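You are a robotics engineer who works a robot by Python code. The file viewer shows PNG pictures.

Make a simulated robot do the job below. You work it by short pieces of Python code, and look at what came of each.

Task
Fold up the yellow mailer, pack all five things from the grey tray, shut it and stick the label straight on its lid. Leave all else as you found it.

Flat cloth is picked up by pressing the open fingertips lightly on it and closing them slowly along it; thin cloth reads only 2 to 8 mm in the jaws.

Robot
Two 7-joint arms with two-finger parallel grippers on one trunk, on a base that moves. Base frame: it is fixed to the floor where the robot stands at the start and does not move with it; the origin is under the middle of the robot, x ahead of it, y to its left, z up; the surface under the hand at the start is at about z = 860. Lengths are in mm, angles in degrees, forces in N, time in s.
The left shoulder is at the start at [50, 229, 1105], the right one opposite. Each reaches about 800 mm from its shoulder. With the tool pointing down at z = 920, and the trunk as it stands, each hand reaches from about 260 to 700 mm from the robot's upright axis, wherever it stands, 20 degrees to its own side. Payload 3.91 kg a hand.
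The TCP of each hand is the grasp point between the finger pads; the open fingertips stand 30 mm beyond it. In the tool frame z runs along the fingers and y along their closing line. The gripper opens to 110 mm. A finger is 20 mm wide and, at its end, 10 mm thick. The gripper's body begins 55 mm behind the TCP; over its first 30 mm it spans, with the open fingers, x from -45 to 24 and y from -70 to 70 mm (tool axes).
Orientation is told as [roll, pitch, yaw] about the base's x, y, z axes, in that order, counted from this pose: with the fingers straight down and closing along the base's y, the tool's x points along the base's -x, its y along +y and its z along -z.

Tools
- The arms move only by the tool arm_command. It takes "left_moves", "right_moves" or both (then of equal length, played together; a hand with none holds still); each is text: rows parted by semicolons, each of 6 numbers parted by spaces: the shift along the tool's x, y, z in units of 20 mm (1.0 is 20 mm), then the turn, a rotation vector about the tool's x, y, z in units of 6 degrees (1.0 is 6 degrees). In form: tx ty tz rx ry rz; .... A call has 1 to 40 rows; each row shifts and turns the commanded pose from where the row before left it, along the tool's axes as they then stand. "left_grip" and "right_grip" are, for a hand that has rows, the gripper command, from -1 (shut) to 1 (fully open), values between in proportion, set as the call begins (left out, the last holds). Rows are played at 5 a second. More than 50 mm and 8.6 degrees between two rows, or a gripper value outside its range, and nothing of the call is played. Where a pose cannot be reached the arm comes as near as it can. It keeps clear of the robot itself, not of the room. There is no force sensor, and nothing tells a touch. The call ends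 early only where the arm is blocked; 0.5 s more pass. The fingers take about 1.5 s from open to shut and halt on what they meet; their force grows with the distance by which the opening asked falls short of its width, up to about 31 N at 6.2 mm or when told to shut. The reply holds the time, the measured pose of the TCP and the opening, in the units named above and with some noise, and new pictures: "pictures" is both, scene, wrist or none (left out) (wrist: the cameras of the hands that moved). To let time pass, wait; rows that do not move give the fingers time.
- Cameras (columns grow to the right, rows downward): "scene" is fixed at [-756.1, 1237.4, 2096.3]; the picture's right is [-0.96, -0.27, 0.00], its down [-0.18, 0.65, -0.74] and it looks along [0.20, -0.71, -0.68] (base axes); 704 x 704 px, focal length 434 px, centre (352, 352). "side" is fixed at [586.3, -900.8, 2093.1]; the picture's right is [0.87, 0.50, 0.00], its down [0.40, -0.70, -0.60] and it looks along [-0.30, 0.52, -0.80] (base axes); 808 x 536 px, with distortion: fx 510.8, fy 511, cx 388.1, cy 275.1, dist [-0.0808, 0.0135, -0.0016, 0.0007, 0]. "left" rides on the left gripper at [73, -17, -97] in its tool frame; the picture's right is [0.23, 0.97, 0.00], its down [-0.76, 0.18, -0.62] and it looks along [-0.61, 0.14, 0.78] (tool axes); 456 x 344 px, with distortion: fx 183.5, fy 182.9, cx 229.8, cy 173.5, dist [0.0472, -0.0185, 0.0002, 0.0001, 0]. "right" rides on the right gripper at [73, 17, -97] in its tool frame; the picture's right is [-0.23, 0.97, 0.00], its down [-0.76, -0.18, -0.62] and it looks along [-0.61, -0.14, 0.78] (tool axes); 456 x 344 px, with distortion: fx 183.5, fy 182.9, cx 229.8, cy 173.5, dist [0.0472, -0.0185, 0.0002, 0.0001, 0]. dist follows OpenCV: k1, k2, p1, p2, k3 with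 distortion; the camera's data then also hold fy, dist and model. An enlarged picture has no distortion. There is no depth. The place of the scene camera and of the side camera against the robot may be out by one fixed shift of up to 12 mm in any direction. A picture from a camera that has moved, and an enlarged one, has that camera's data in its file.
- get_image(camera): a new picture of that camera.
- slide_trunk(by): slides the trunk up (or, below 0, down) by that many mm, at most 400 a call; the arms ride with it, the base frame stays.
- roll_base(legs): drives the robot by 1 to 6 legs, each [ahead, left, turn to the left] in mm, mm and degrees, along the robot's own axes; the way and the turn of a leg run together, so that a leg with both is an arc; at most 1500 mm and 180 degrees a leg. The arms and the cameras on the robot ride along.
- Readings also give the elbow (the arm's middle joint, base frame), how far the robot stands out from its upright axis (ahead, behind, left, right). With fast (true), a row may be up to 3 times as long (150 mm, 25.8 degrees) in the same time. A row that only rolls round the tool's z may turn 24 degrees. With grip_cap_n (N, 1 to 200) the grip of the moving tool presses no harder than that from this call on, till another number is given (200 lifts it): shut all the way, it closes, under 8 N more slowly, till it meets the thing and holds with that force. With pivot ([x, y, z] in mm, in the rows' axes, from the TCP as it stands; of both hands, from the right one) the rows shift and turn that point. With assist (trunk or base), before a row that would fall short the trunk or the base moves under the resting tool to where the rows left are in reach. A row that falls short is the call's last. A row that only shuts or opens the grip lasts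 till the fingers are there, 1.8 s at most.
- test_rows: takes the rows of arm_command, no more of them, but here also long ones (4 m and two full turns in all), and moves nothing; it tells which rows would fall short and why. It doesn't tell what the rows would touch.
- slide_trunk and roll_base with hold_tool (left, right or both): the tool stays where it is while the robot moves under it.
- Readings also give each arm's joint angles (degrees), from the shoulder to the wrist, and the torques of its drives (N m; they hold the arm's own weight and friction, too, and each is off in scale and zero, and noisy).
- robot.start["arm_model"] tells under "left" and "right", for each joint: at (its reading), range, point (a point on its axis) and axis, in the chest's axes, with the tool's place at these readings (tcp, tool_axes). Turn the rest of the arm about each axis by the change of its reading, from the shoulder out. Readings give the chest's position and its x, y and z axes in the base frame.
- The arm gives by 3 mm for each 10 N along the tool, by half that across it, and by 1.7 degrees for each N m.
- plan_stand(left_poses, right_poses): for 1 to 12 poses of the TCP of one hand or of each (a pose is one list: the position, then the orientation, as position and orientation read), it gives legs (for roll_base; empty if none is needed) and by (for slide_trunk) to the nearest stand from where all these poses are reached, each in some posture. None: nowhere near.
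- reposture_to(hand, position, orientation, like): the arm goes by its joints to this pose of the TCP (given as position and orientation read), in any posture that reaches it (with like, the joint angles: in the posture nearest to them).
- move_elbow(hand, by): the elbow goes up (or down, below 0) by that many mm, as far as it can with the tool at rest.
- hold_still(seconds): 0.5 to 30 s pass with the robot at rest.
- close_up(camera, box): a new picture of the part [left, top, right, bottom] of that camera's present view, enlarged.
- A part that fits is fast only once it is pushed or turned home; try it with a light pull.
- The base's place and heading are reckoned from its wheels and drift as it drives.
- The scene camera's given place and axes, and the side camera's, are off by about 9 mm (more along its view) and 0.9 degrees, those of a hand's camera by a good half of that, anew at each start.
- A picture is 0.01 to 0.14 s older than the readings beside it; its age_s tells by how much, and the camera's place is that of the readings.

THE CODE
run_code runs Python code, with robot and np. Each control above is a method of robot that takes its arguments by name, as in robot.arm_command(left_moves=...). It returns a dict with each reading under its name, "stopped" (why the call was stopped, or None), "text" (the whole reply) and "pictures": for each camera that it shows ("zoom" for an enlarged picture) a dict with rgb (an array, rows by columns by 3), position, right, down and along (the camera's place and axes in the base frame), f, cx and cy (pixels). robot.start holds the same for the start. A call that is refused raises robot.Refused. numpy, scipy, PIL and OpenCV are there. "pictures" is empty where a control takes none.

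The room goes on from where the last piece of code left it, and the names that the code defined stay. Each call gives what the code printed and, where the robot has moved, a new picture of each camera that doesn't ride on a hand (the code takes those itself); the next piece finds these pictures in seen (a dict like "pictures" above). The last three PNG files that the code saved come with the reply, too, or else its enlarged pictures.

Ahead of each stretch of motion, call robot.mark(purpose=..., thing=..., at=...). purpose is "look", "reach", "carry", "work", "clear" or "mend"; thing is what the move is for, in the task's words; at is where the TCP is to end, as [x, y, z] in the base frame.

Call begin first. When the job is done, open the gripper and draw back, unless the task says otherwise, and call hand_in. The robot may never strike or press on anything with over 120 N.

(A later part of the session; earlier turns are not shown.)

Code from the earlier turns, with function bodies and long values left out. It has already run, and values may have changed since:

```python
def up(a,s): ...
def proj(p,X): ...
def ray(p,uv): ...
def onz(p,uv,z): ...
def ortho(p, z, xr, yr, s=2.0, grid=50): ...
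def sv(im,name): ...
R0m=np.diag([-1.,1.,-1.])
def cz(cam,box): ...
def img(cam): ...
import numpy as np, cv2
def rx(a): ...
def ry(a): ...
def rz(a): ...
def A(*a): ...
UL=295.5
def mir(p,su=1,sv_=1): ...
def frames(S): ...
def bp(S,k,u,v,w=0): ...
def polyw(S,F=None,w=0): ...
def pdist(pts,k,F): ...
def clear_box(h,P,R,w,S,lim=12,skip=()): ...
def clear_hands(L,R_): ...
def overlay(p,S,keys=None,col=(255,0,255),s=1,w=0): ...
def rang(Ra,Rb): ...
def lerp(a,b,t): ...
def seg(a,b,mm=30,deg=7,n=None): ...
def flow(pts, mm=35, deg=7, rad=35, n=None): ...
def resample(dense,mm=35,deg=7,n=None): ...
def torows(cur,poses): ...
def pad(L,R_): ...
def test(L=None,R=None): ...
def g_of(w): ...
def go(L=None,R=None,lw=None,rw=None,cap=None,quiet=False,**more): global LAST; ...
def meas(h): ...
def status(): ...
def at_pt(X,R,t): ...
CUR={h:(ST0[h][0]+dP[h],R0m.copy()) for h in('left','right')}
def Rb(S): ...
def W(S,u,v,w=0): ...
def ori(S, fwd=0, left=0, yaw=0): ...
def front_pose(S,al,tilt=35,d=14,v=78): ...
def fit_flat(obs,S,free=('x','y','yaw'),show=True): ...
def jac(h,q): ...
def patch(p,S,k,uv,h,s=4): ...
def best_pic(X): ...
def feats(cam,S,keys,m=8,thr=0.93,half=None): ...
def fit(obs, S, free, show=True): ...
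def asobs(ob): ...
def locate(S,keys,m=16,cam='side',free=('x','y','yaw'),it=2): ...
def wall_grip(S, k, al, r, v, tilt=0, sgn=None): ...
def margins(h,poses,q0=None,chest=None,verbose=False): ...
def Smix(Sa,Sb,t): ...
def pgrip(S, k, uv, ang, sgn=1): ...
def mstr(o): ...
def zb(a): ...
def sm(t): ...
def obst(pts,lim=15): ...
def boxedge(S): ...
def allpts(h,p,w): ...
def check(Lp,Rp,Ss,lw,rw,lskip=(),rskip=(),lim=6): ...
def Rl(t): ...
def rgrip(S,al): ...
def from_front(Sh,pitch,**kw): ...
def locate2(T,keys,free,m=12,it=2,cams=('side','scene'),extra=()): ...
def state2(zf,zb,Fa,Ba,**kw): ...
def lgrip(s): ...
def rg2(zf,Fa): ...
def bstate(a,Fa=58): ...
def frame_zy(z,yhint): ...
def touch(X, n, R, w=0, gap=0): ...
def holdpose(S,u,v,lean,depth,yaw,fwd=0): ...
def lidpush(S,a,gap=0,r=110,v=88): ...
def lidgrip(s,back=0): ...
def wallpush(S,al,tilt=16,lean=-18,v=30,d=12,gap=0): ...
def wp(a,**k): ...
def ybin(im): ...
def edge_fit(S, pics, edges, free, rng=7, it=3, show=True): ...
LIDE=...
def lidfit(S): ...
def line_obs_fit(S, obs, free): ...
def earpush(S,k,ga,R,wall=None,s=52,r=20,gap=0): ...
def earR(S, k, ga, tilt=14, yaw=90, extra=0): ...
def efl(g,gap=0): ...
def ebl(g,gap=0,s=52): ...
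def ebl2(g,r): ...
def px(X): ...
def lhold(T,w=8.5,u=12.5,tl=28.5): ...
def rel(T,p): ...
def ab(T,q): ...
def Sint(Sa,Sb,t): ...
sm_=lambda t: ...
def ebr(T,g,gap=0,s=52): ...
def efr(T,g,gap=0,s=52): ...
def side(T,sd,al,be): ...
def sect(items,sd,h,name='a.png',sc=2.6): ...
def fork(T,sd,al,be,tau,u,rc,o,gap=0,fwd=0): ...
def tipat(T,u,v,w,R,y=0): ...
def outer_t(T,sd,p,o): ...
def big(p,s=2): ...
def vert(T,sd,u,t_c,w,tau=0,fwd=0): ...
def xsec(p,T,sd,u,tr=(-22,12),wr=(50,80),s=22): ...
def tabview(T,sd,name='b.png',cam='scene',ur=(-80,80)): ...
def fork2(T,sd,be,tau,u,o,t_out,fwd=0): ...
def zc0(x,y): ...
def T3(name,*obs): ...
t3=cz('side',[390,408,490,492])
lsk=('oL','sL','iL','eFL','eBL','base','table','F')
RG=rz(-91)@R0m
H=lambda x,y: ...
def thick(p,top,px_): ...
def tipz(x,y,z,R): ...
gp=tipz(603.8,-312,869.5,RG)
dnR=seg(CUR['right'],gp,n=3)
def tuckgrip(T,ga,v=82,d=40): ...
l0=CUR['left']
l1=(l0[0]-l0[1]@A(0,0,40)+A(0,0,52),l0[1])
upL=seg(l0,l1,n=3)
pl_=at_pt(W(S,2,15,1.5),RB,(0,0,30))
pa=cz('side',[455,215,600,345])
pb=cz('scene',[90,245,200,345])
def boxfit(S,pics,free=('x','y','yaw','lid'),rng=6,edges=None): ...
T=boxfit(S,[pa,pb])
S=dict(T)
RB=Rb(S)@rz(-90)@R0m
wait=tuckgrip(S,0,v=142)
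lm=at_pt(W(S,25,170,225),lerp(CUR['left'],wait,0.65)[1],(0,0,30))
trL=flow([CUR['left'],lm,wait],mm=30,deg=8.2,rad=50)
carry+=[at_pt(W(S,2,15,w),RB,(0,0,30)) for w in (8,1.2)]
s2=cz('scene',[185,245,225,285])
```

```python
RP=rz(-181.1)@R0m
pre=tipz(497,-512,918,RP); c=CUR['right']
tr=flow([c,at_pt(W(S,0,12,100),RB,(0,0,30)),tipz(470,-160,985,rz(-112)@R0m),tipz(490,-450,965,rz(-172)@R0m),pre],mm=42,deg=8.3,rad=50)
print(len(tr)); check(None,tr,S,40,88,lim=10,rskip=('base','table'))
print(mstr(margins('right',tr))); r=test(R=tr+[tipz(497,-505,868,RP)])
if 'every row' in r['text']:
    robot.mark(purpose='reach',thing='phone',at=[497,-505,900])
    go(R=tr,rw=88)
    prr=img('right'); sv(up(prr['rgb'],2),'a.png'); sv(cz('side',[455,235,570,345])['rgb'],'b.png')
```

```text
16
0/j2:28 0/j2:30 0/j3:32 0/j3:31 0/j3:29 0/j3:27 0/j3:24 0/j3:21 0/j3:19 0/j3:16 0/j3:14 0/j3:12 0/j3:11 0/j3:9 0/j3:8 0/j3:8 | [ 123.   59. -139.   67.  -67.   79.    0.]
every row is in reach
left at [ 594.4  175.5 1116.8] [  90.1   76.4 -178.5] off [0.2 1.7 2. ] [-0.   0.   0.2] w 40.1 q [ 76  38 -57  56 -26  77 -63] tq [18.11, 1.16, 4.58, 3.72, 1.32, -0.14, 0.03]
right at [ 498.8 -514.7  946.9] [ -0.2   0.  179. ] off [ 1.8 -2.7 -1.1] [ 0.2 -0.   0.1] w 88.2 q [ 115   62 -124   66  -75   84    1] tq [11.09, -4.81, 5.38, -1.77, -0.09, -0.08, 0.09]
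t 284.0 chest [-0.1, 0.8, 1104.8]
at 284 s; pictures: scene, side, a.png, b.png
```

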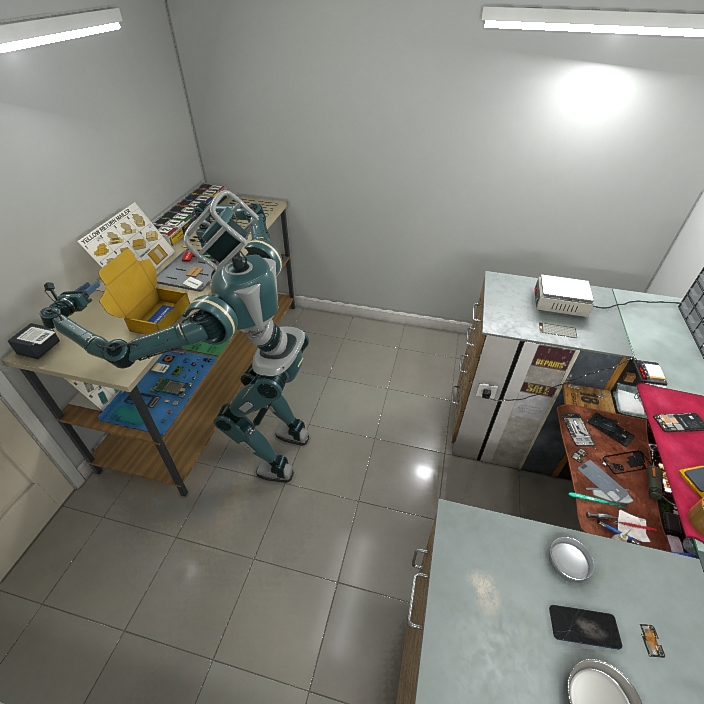

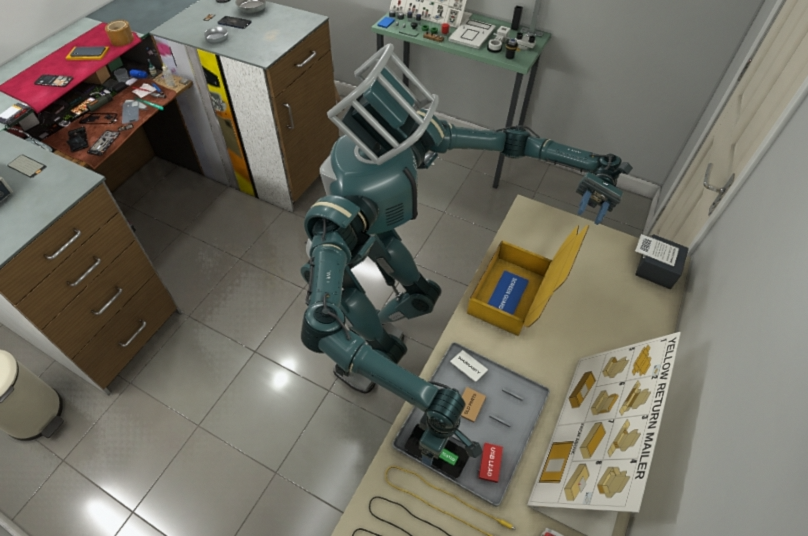

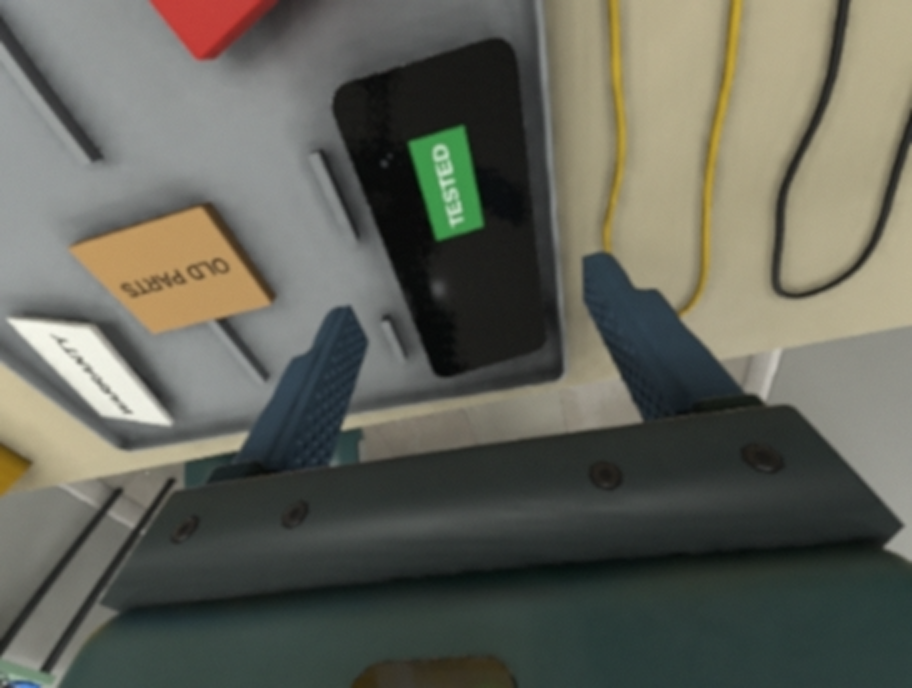

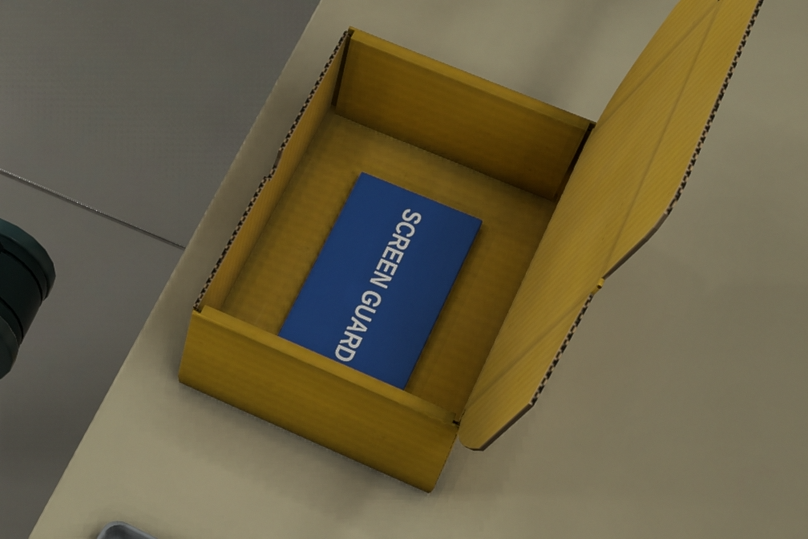

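```python
hp=cz('right',[140,5,300,200]); sv(np.clip(up(hp['rgb'],3).astype(float)*1.4,0,255).astype(np.uint8),'a.png')
hq=cz('right',[195,55,255,130]); sv(up(hq['rgb'],2),'b.png')
hr=cz('right',[230,5,290,60]); sv(np.clip(up(hr['rgb'],2).astype(float)*1.6,0,255).astype(np.uint8),'c.png')
```

```text
at 284 s; pictures: a.png, b.png, c.png
```

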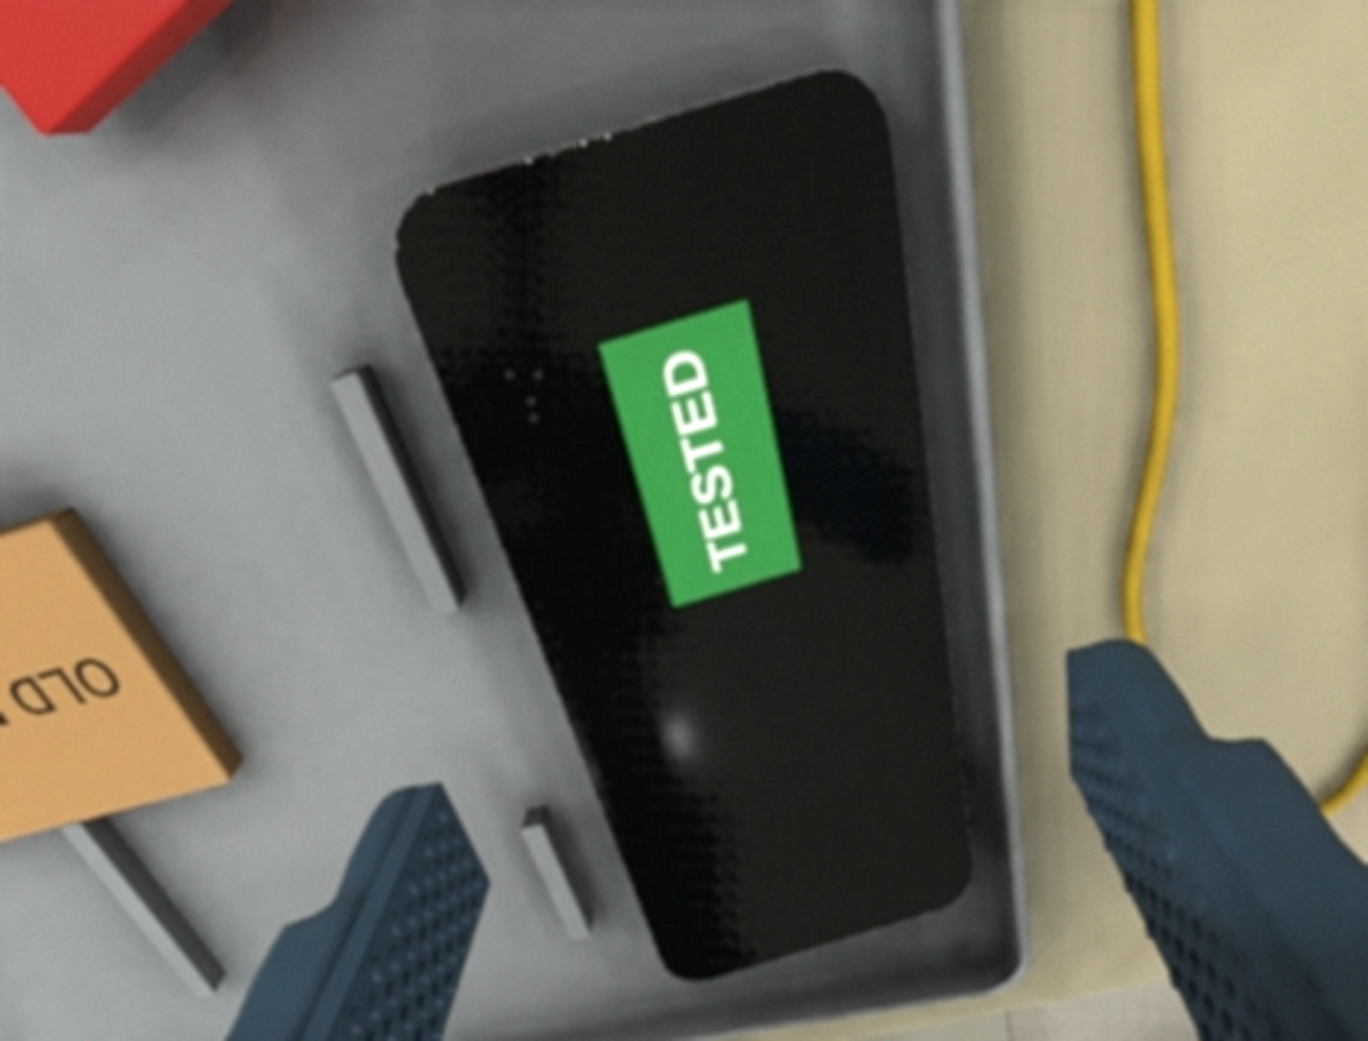

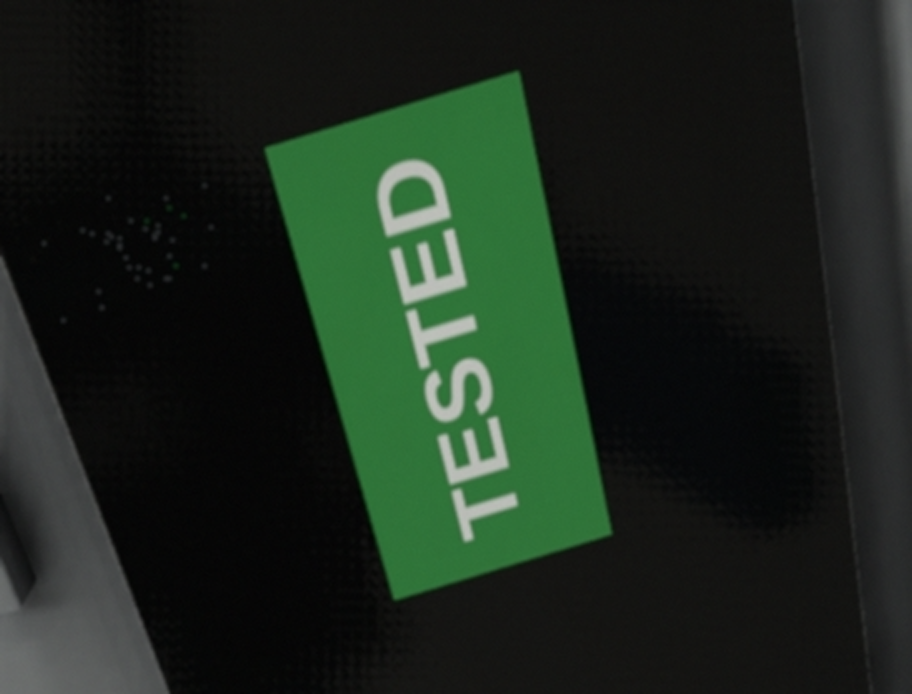

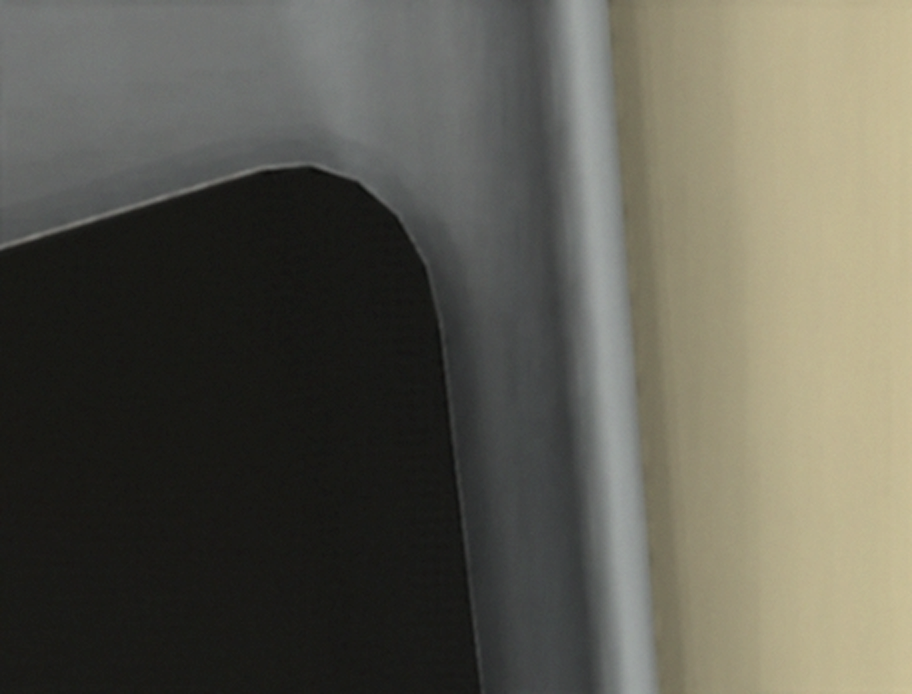

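```python
def edgepts(p,a,b,n=8,rng=8,dark=True):
    g=cv2.GaussianBlur(cv2.cvtColor(np.asarray(p['rgb']).astype(np.uint8),cv2.COLOR_RGB2GRAY).astype(np.float32),(0,0),0.6); out=[]
    a=np.asarray(a,float); b=np.asarray(b,float); d=(b-a)/np.linalg.norm(b-a); nn=A(-d[1],d[0])
    for s in np.linspace(0,1,n):
        ss=np.arange(-rng,rng,0.25); q=a+(b-a)*s+ss[:,None]*nn
        v=cv2.remap(g,(q[:,0]-0.5).astype(np.float32)[None],(q[:,1]-0.5).astype(np.float32)[None],cv2.INTER_LINEAR)[0]
        out.append(q[np.abs(np.gradient(v)).argmax()])
    return np.array(out)
E={'L':edgepts(hp,A(410,310)/3,A(650,930)/3,rng=5),'R':edgepts(hp,A(893,160)/3,A(968,830)/3,rng=4),'far':edgepts(hp,A(470,177)/3,A(790,77)/3,rng=4),'near':edgepts(hp,A(730,972)/3,A(930,912)/3,rng=4)}
for z in (876,878,880,882):
    Q={k:np.array([onz(hp,u,z) for u in v]) for k,v in E.items()}
    ln={k:np.polyfit(Q[k][:,0],Q[k][:,1],1) for k in 'LR'}
    print(z,'left y@500',np.polyval(ln['L'],500).round(1),'right',np.polyval(ln['R'],500).round(1),'slopes',np.degrees([ln['L'][0],ln['R'][0]]).round(2),'far x',Q['far'][:,0].mean().round(1),'near x',Q['near'][:,0].mean().round(1),
      'w',(np.polyval(ln['L'],500)-np.polyval(ln['R'],500)).round(1),'l',(Q['far'][:,0].mean()-Q['near'][:,0].mean()).round(1))
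    print('   sticker',[onz(hq,A(*u)/2,z)[:2].round(1) for u in ((265,148),(519,70),(612,534),(394,601))])
pp=lambda x,y:proj(t3,A(x,y,877))
Es={'L':edgepts(t3,pp(445,-474.3),pp(560,-476.3),rng=8),'R':edgepts(t3,pp(445,-547.3),pp(560,-549),rng=6),'far':edgepts(t3,pp(575,-490),pp(574,-538),rng=8),'near':edgepts(t3,pp(429.5,-487),pp(429.5,-535),rng=8)}
Q={k:np.array([onz(t3,u,879) for u in v]) for k,v in Es.items()}; print('side',Q['L'][:,1].mean(),Q['R'][:,1].mean(),Q['far'][:,0].mean(),Q['near'][:,0].mean())
for z in (874,876,878):
    print('rim',z,[onz(hr,A(*u)/2,z)[:2].round(1) for u in ((552,20),(600,660),(610,20),(655,660))],[onz(hp,A(*u)/3,z)[:2].round(1) for u in ((985,600),(1005,600))])
# phone left edge and bottom edge in the scene camera
for u in ((400,248),(520,268),(420,277),(545,298)):
    d=ray(s2,A(*u)); o=np.asarray(s2['position']); X=o+d*(-475.6-o[1])/d[1]; print(u,X.round(1))
```

```text
876 left y@500 -479.9 right -550.2 slopes [-1.  -0.6] far x 574.1 near x 427.4 w 70.3 l 146.7
   sticker [array([ 551.3, -505.9]), array([ 551.5, -528.2]), array([ 511.4, -527.5]), array([ 510.1, -505. ])]
878 left y@500 -480.6 right -550.0 slopes [-1.  -0.6] far x 574.1 near x 429.2 w 69.5 l 144.9
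   sticker [array([ 551.5, -506.2]), array([ 551.8, -528.2]), array([ 512.1, -527.5]), array([ 510.9, -505.4])]
880 left y@500 -481.2 right -549.8 slopes [-1.  -0.6] far x 574.1 near x 430.9 w 68.6 l 143.1
   sticker [array([ 551.8, -506.5]), array([ 552. , -528.3]), array([ 512.9, -527.6]), array([ 511.7, -505.7])]
882 left y@500 -481.8 right -549.6 slopes [-1.  -0.6] far x 574.1 near x 432.7 w 67.8 l 141.4
   sticker [array([ 552.1, -506.8]), array([ 552.3, -528.3]), array([ 513.7, -527.7]), array([ 512.4, -506. ])]
side -475.8373122334638 -548.0944125383228 574.6712488982834 429.7150594707098
rim 874 [array([ 576. , -558.9]), array([ 546.9, -558.1]), array([ 575.3, -561.8]), array([ 546.1, -561.3])] [array([ 497.1, -557.4]), array([ 496.2, -560.7])]
rim 876 [array([ 576. , -558.6]), array([ 547.2, -557.8]), array([ 575.3, -561.5]), array([ 546.4, -560.9])] [array([ 498. , -557.1]), array([ 497.2, -560.4])]
rim 878 [array([ 576. , -558.3]), array([ 547.5, -557.5]), array([ 575.3, -561.2]), array([ 546.8, -560.6])] [array([ 498.9, -556.8]), array([ 498.1, -560.1])]
(400, 248) [ 505.  -475.6  885.5]
(520, 268) [ 461.5 -475.6  885.6]
(420, 277) [ 500.1 -475.6  875.5]
(545, 298) [ 454.8 -475.6  875.6]
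at 284 s; pictures: none, as the robot has not moved
```

```python
Pc=np.asarray(hp['position']); P,R=meas('right')
for nm,u,tl in (('R far',(1068,652),(10,44.1,30)),('R near',(1070,770),(-10,44.1,30)),('L far',(441,784),(10,-44.1,30)),('L near',(490,884),(-10,-44.1,30))):
    d=R.T@ray(hp,A(*u)/3); o=R.T@(Pc-P); print(nm,(o+d*(30-o[2])/d[2]).round(1))
print('cam in tool',(R.T@(Pc-P)).round(1))
fz=cz('right',[280,115,340,170]); sv(up(fz['rgb'],2),'a.png')
# rim and floor heights: scene against side along the left and front rims
sv(np.clip(cz('scene',[196,278,216,294])['rgb'].astype(float)*1.5,0,255).astype(np.uint8),'b.png')
sv(np.clip(up(cz('right',[255,150,295,200])['rgb'],2).astype(float)*1.6,0,255).astype(np.uint8),'c.png')
```

```text
R far [ 8.8 46.5 30. ]
R near [-10.   46.2  30. ]
L far [  8.9 -43.7  30. ]
L near [-10.3 -43.8  30. ]
cam in tool [ 75.7  16.8 -94.4]
at 284 s; pictures: a.png, b.png, c.png
```

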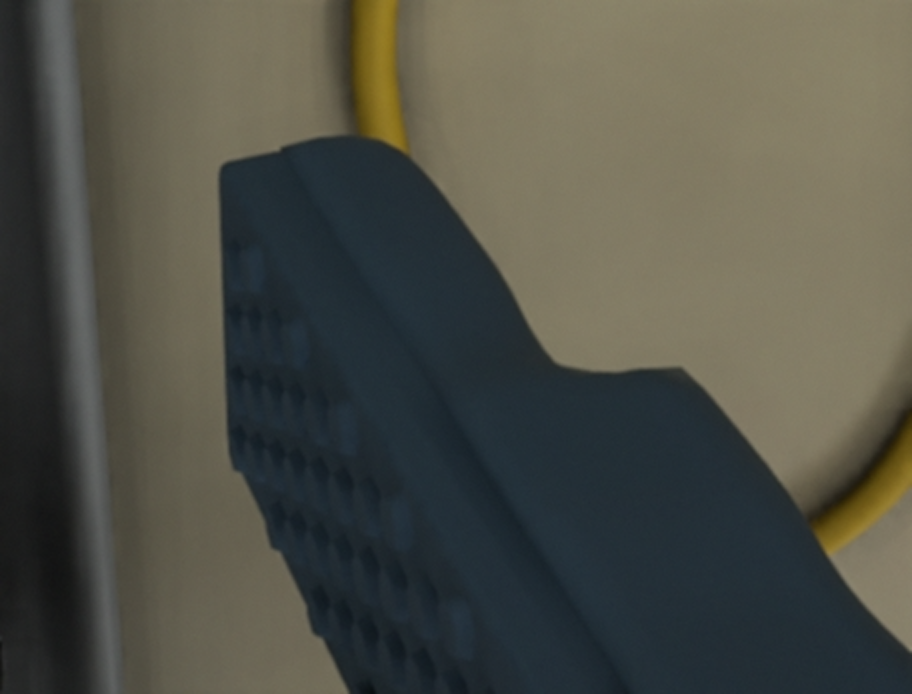

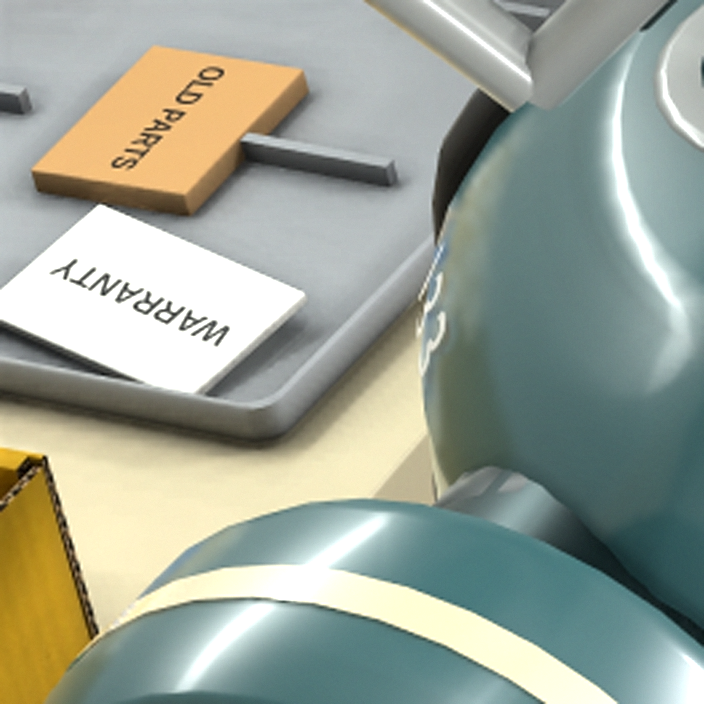

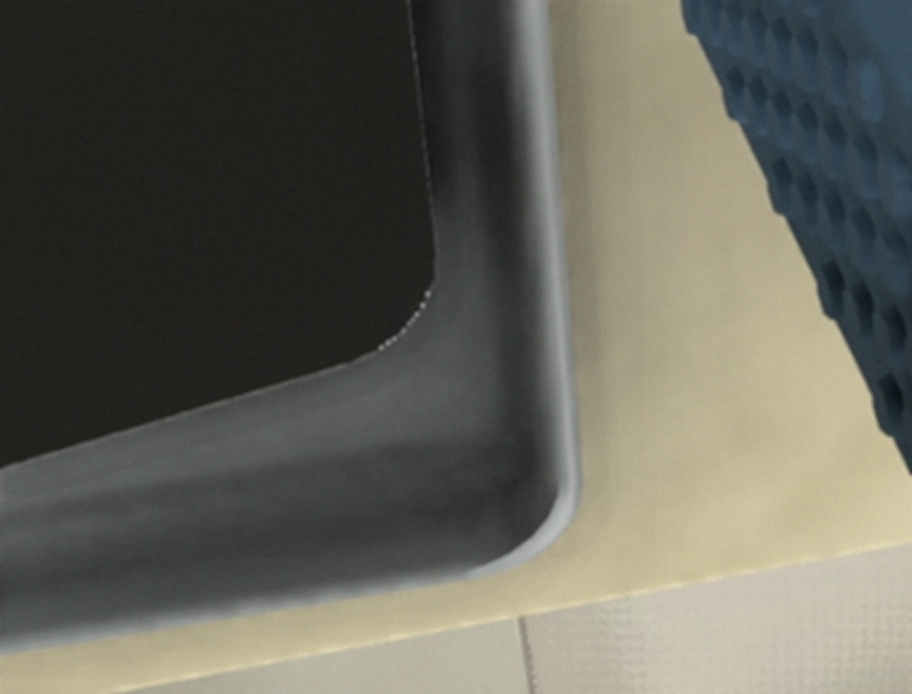

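```python
RN=rx(-36)@RP
cn=lambda y,z:at_pt(A(502,y,z),RN,(0,-51,27))
tr=flow([CUR['right'],lerp(CUR['right'],cn(-554,905),0.9),cn(-554,884)],mm=25,deg=7.5,rad=15)
print(len(tr),[round(allpts('right',p,88)[:,2].min()) for p in tr]); r=test(R=tr+[cn(-540,870)])
if 'every row' in r['text']:
    robot.mark(purpose='work',thing='phone: slide it off the tray rim to make room for a finger',at=list(cn(-540,871)[0].round()))
    go(R=tr)
    P,R=meas('right'); print('corner centre',(P+R@A(0,-51,27)).round(1))
    hz=cz('right',[120,90,240,200]); sv(np.clip(up(hz['rgb'],2).astype(float)*1.4,0,255).astype(np.uint8),'a.png'); sv(up(img('right')['rgb'],2),'b.png'); sv(cz('side',[395,420,475,490])['rgb'],'c.png')
```

```text
6 [914, 910, 907, 904, 899, 880]
every row is in reach
left at [ 594.4  175.3 1116.8] [  90.1   76.4 -178.5] off [0.2 1.5 2. ] [-0.   0.   0.2] w 40.1 q [ 77  38 -58  56 -25  77 -63] tq [17.57, 1.52, 4.15, 3.53, 1.3, -0.21, 0.0]
right at [ 502.3 -578.9  934.6] [ 36.2   0.5 179.4] off [ 1.3  0.5 -1.2] [-0.2  0.1  0.3] w 88.2 q [ 111   61 -125   74 -111   84   15] tq [11.42, -4.03, 5.62, -2.27, -0.54, 0.19, 0.02]
t 285.6 chest [-0.5, 0.6, 1104.3]
corner centre [ 503.  -553.7  882.7]
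at 286 s; pictures: scene, side, a.png, b.png, c.png
```

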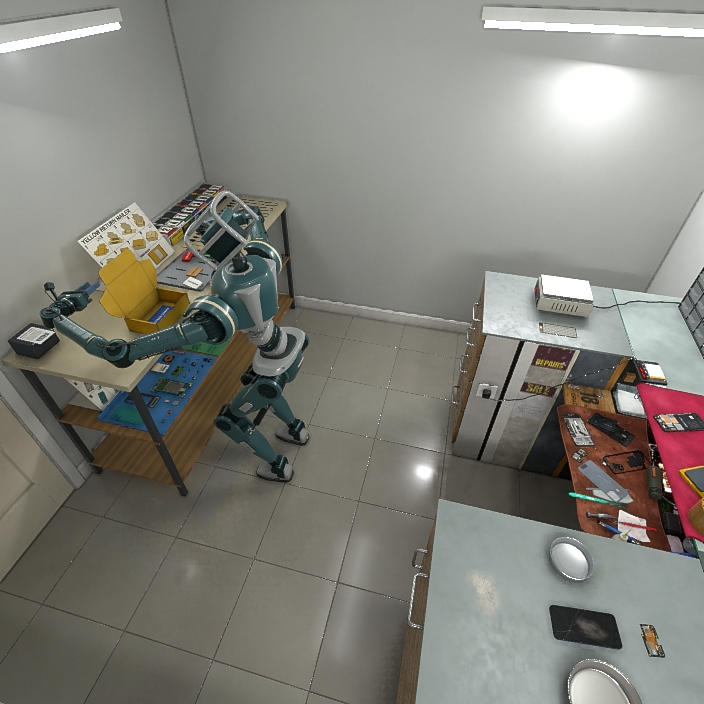

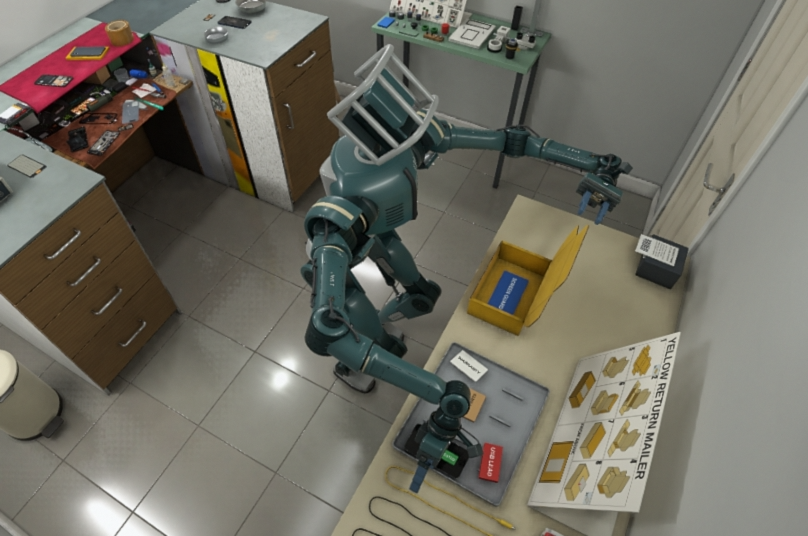

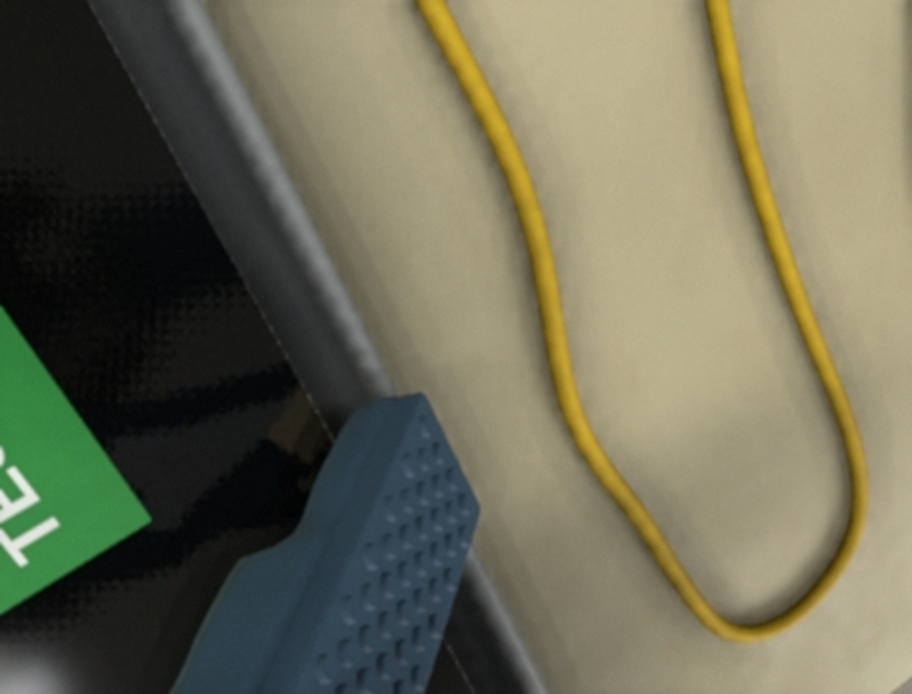

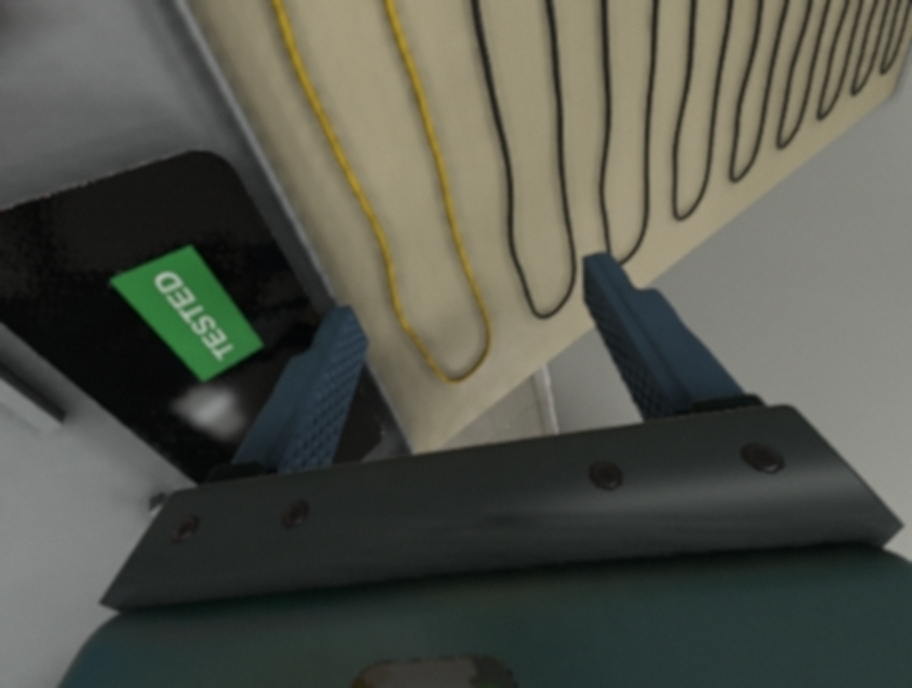

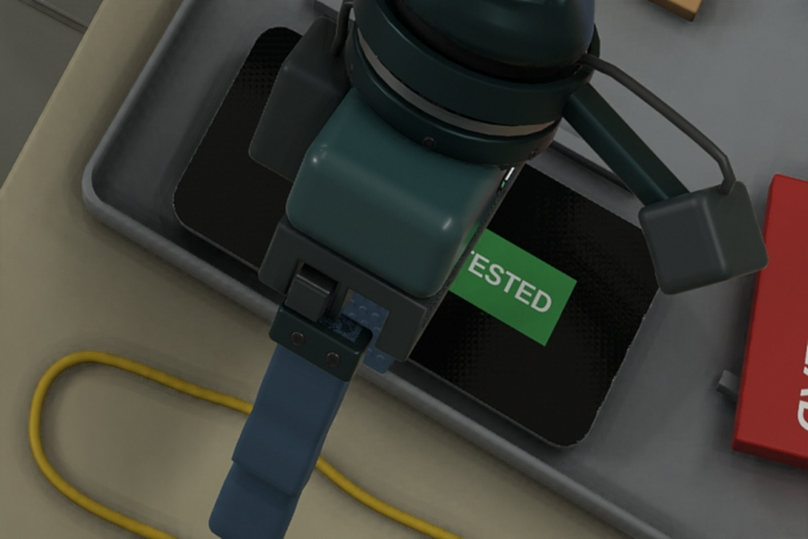

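```python
P,R=meas('right'); X=P+R@A(9,-45.1,30); b=onz(hz,A(421,394)/2,X[2])-X; print('bias at fingertip',b.round(1))
for nm,u,z in (('phone edge',(330,440),872),('phone edge',(200,195),872),('phone edge',(455,650),872),('rim in',(352,365),873),('rim out',(386,380),873)): print(nm,(onz(hz,A(*u)/2,z)-b).round(1))
path=[cn(-554,878.5),cn(-553,874.5),cn(-551,872.5),cn(-547,872),cn(-543,871.5),cn(-540,871.5)]
go(R=path)
P,R=meas('right'); print('corner centre',(P+R@A(0,-51,27)).round(1))
hz2=cz('right',[120,90,240,200]); sv(np.clip(up(hz2['rgb'],2).astype(float)*1.4,0,255).astype(np.uint8),'a.png'); t6=cz('side',[395,420,475,490]); sv(t6['rgb'],'c.png')
```

```text
bias at fingertip [ 1.  -1.3  0. ]
phone edge [ 506.7 -549.1  872. ]
phone edge [ 540.8 -550.4  872. ]
phone edge [ 466.7 -549.3  872. ]
rim in [ 514.9 -556.1  873. ]
rim out [ 510.9 -559.   873. ]
left at [ 594.   175.5 1116.9] [  90.1   76.3 -178.5] off [-0.2  1.7  2.1] [-0.   0.1  0.2] w 40.1 q [ 77  38 -58  56 -25  77 -63] tq [18.28, 1.67, 4.18, 3.83, 1.25, -0.24, 0.04]
right at [ 500.9 -567.3  928.2] [ 35.9   0.6 179.2] off [-0.1 -1.9  4.9] [0.1 0.  0.1] w 87.5 q [ 108   61 -122   76 -113   86   17] tq [8.5, -3.53, 4.32, -0.29, 0.3, -0.03, 0.13]
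t 287.3 chest [-0.2, 0.2, 1103.8]
corner centre [ 501.8 -541.8  876.4]
at 287 s; pictures: scene, side, a.png, c.png
```

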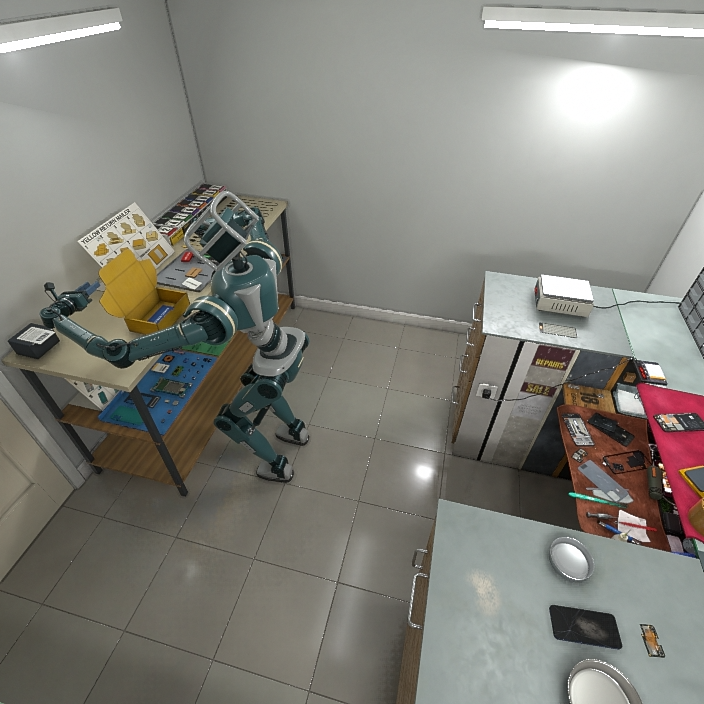

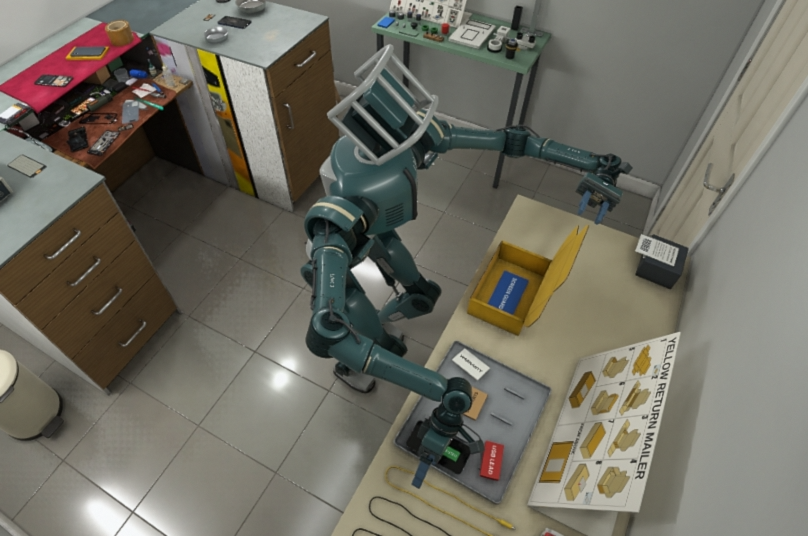

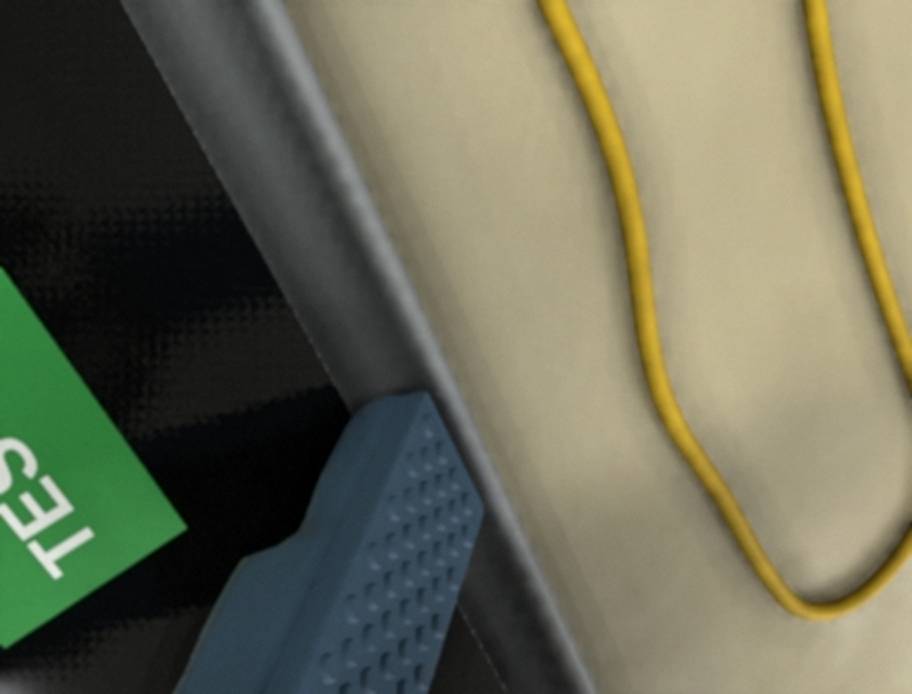

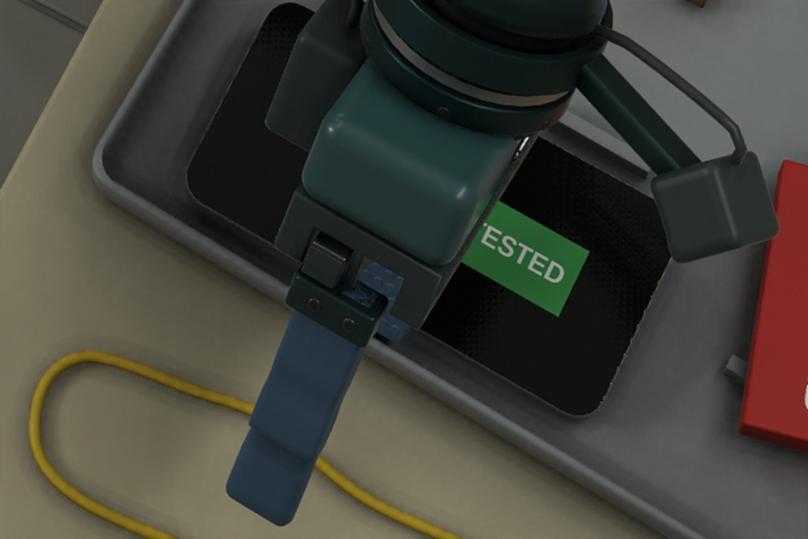

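```python
P,R=meas('right'); X=P+R@A(9,-44.8,30); b=onz(hz2,A(426,392)/2,X[2])-X; print('bias at fingertip',b.round(1), 'pad corner',X.round(1))
for nm,u,z in (('phone edge',(345,405),873),('phone edge',(230,200),873),('phone edge',(490,665),873),('rim in',(405,365),873.5),('rim out',(437,360),873.5),('rim in',(255,20),873.5),('rim in',(555,660),873.5)): print(nm,(onz(hz2,A(*u)/2,z)-b).round(1))
sv(ortho(t6,874,(395,600),(-580,-445),s=4.5,grid=10),'a.png')
s3=cz('scene',[200,255,222,275]); sv(np.clip(s3['rgb'].astype(float)*1.5,0,255).astype(np.uint8),'b.png')
sv(np.clip(up(cz('right',[150,135,200,175])['rgb'],2).astype(float)*2,0,255).astype(np.uint8),'c.png')
```

```text
bias at fingertip [ 0.9 -0.9  0. ] pad corner [ 510.7 -548.7  877.7]
phone edge [ 512.1 -539.9  873. ]
phone edge [ 539.5 -540.1  873. ]
phone edge [ 465.1 -539.5  873. ]
rim in [ 513.2 -548.7  873.5]
rim out [ 511.8 -552.6  873.5]
rim in [ 554.8 -551.4  873.5]
rim in [ 459.4 -548.3  873.5]
at 287 s; pictures: a.png, b.png, c.png
```

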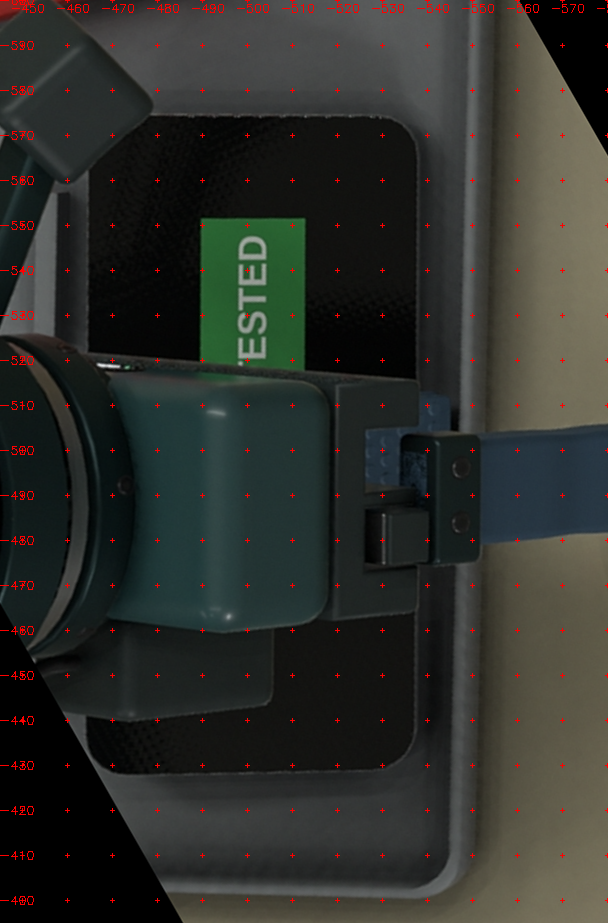

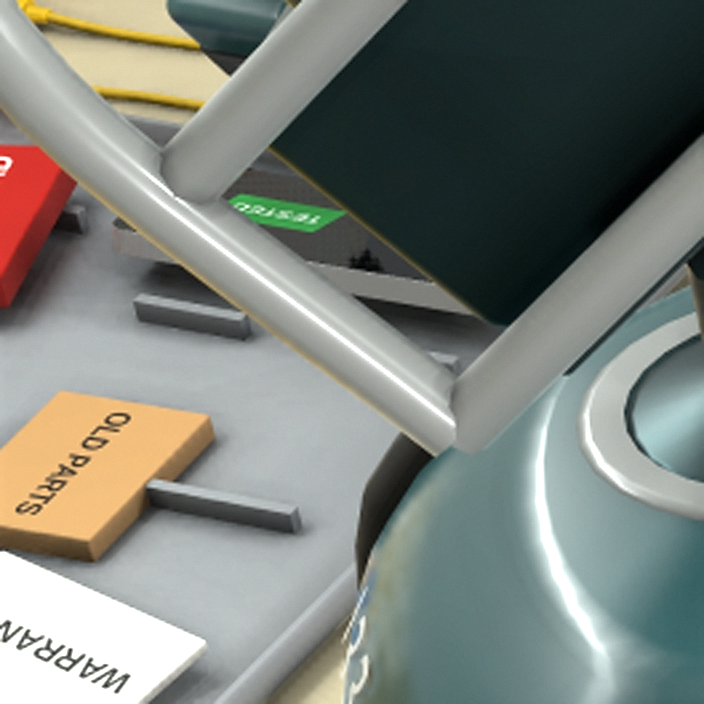

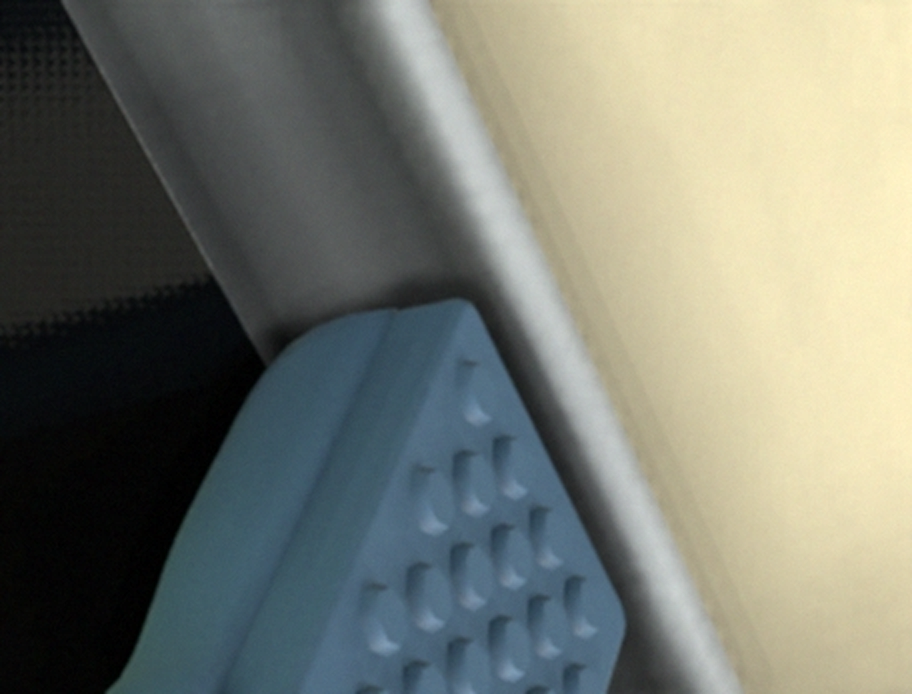

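```python
robot.mark(purpose='work',thing='phone: slide it off the tray rim to make room for a finger',at=list(cn(-535,873)[0].round()))
go(R=[cn(-542,876),cn(-544.8,876),cn(-544.8,873),cn(-541.5,872),cn(-538,872),cn(-535.5,872)])
P,R=meas('right'); print('corner centre',(P+R@A(0,-51,27)).round(1))
hz2=cz('right',[120,90,240,200]); sv(np.clip(up(hz2['rgb'],2).astype(float)*1.4,0,255).astype(np.uint8),'a.png'); t6=cz('side',[395,420,475,490]); sv(ortho(t6,874,(395,600),(-580,-445),s=4.5,grid=10),'c.png')
```

```text
left at [ 594.   175.3 1116.9] [  90.1   76.4 -178.6] off [-0.2  1.5  2.1] [-0.   0.   0.1] w 40.1 q [ 77  38 -58  56 -25  77 -63] tq [17.98, 1.51, 4.1, 3.88, 1.23, -0.21, 0.05]
right at [ 501.9 -563.2  925.5] [ 36.    0.7 179.3] off [ 0.9 -2.3  1.7] [-0.  -0.1  0.2] w 87.4 q [ 108   61 -121   76 -113   86   18] tq [8.22, -4.57, 4.39, -0.42, 0.48, -0.23, 0.13]
t 288.8 chest [-0.3, 0.1, 1103.9]
corner centre [ 502.8 -537.8  873.7]
at 289 s; pictures: scene, side, a.png, c.png
```

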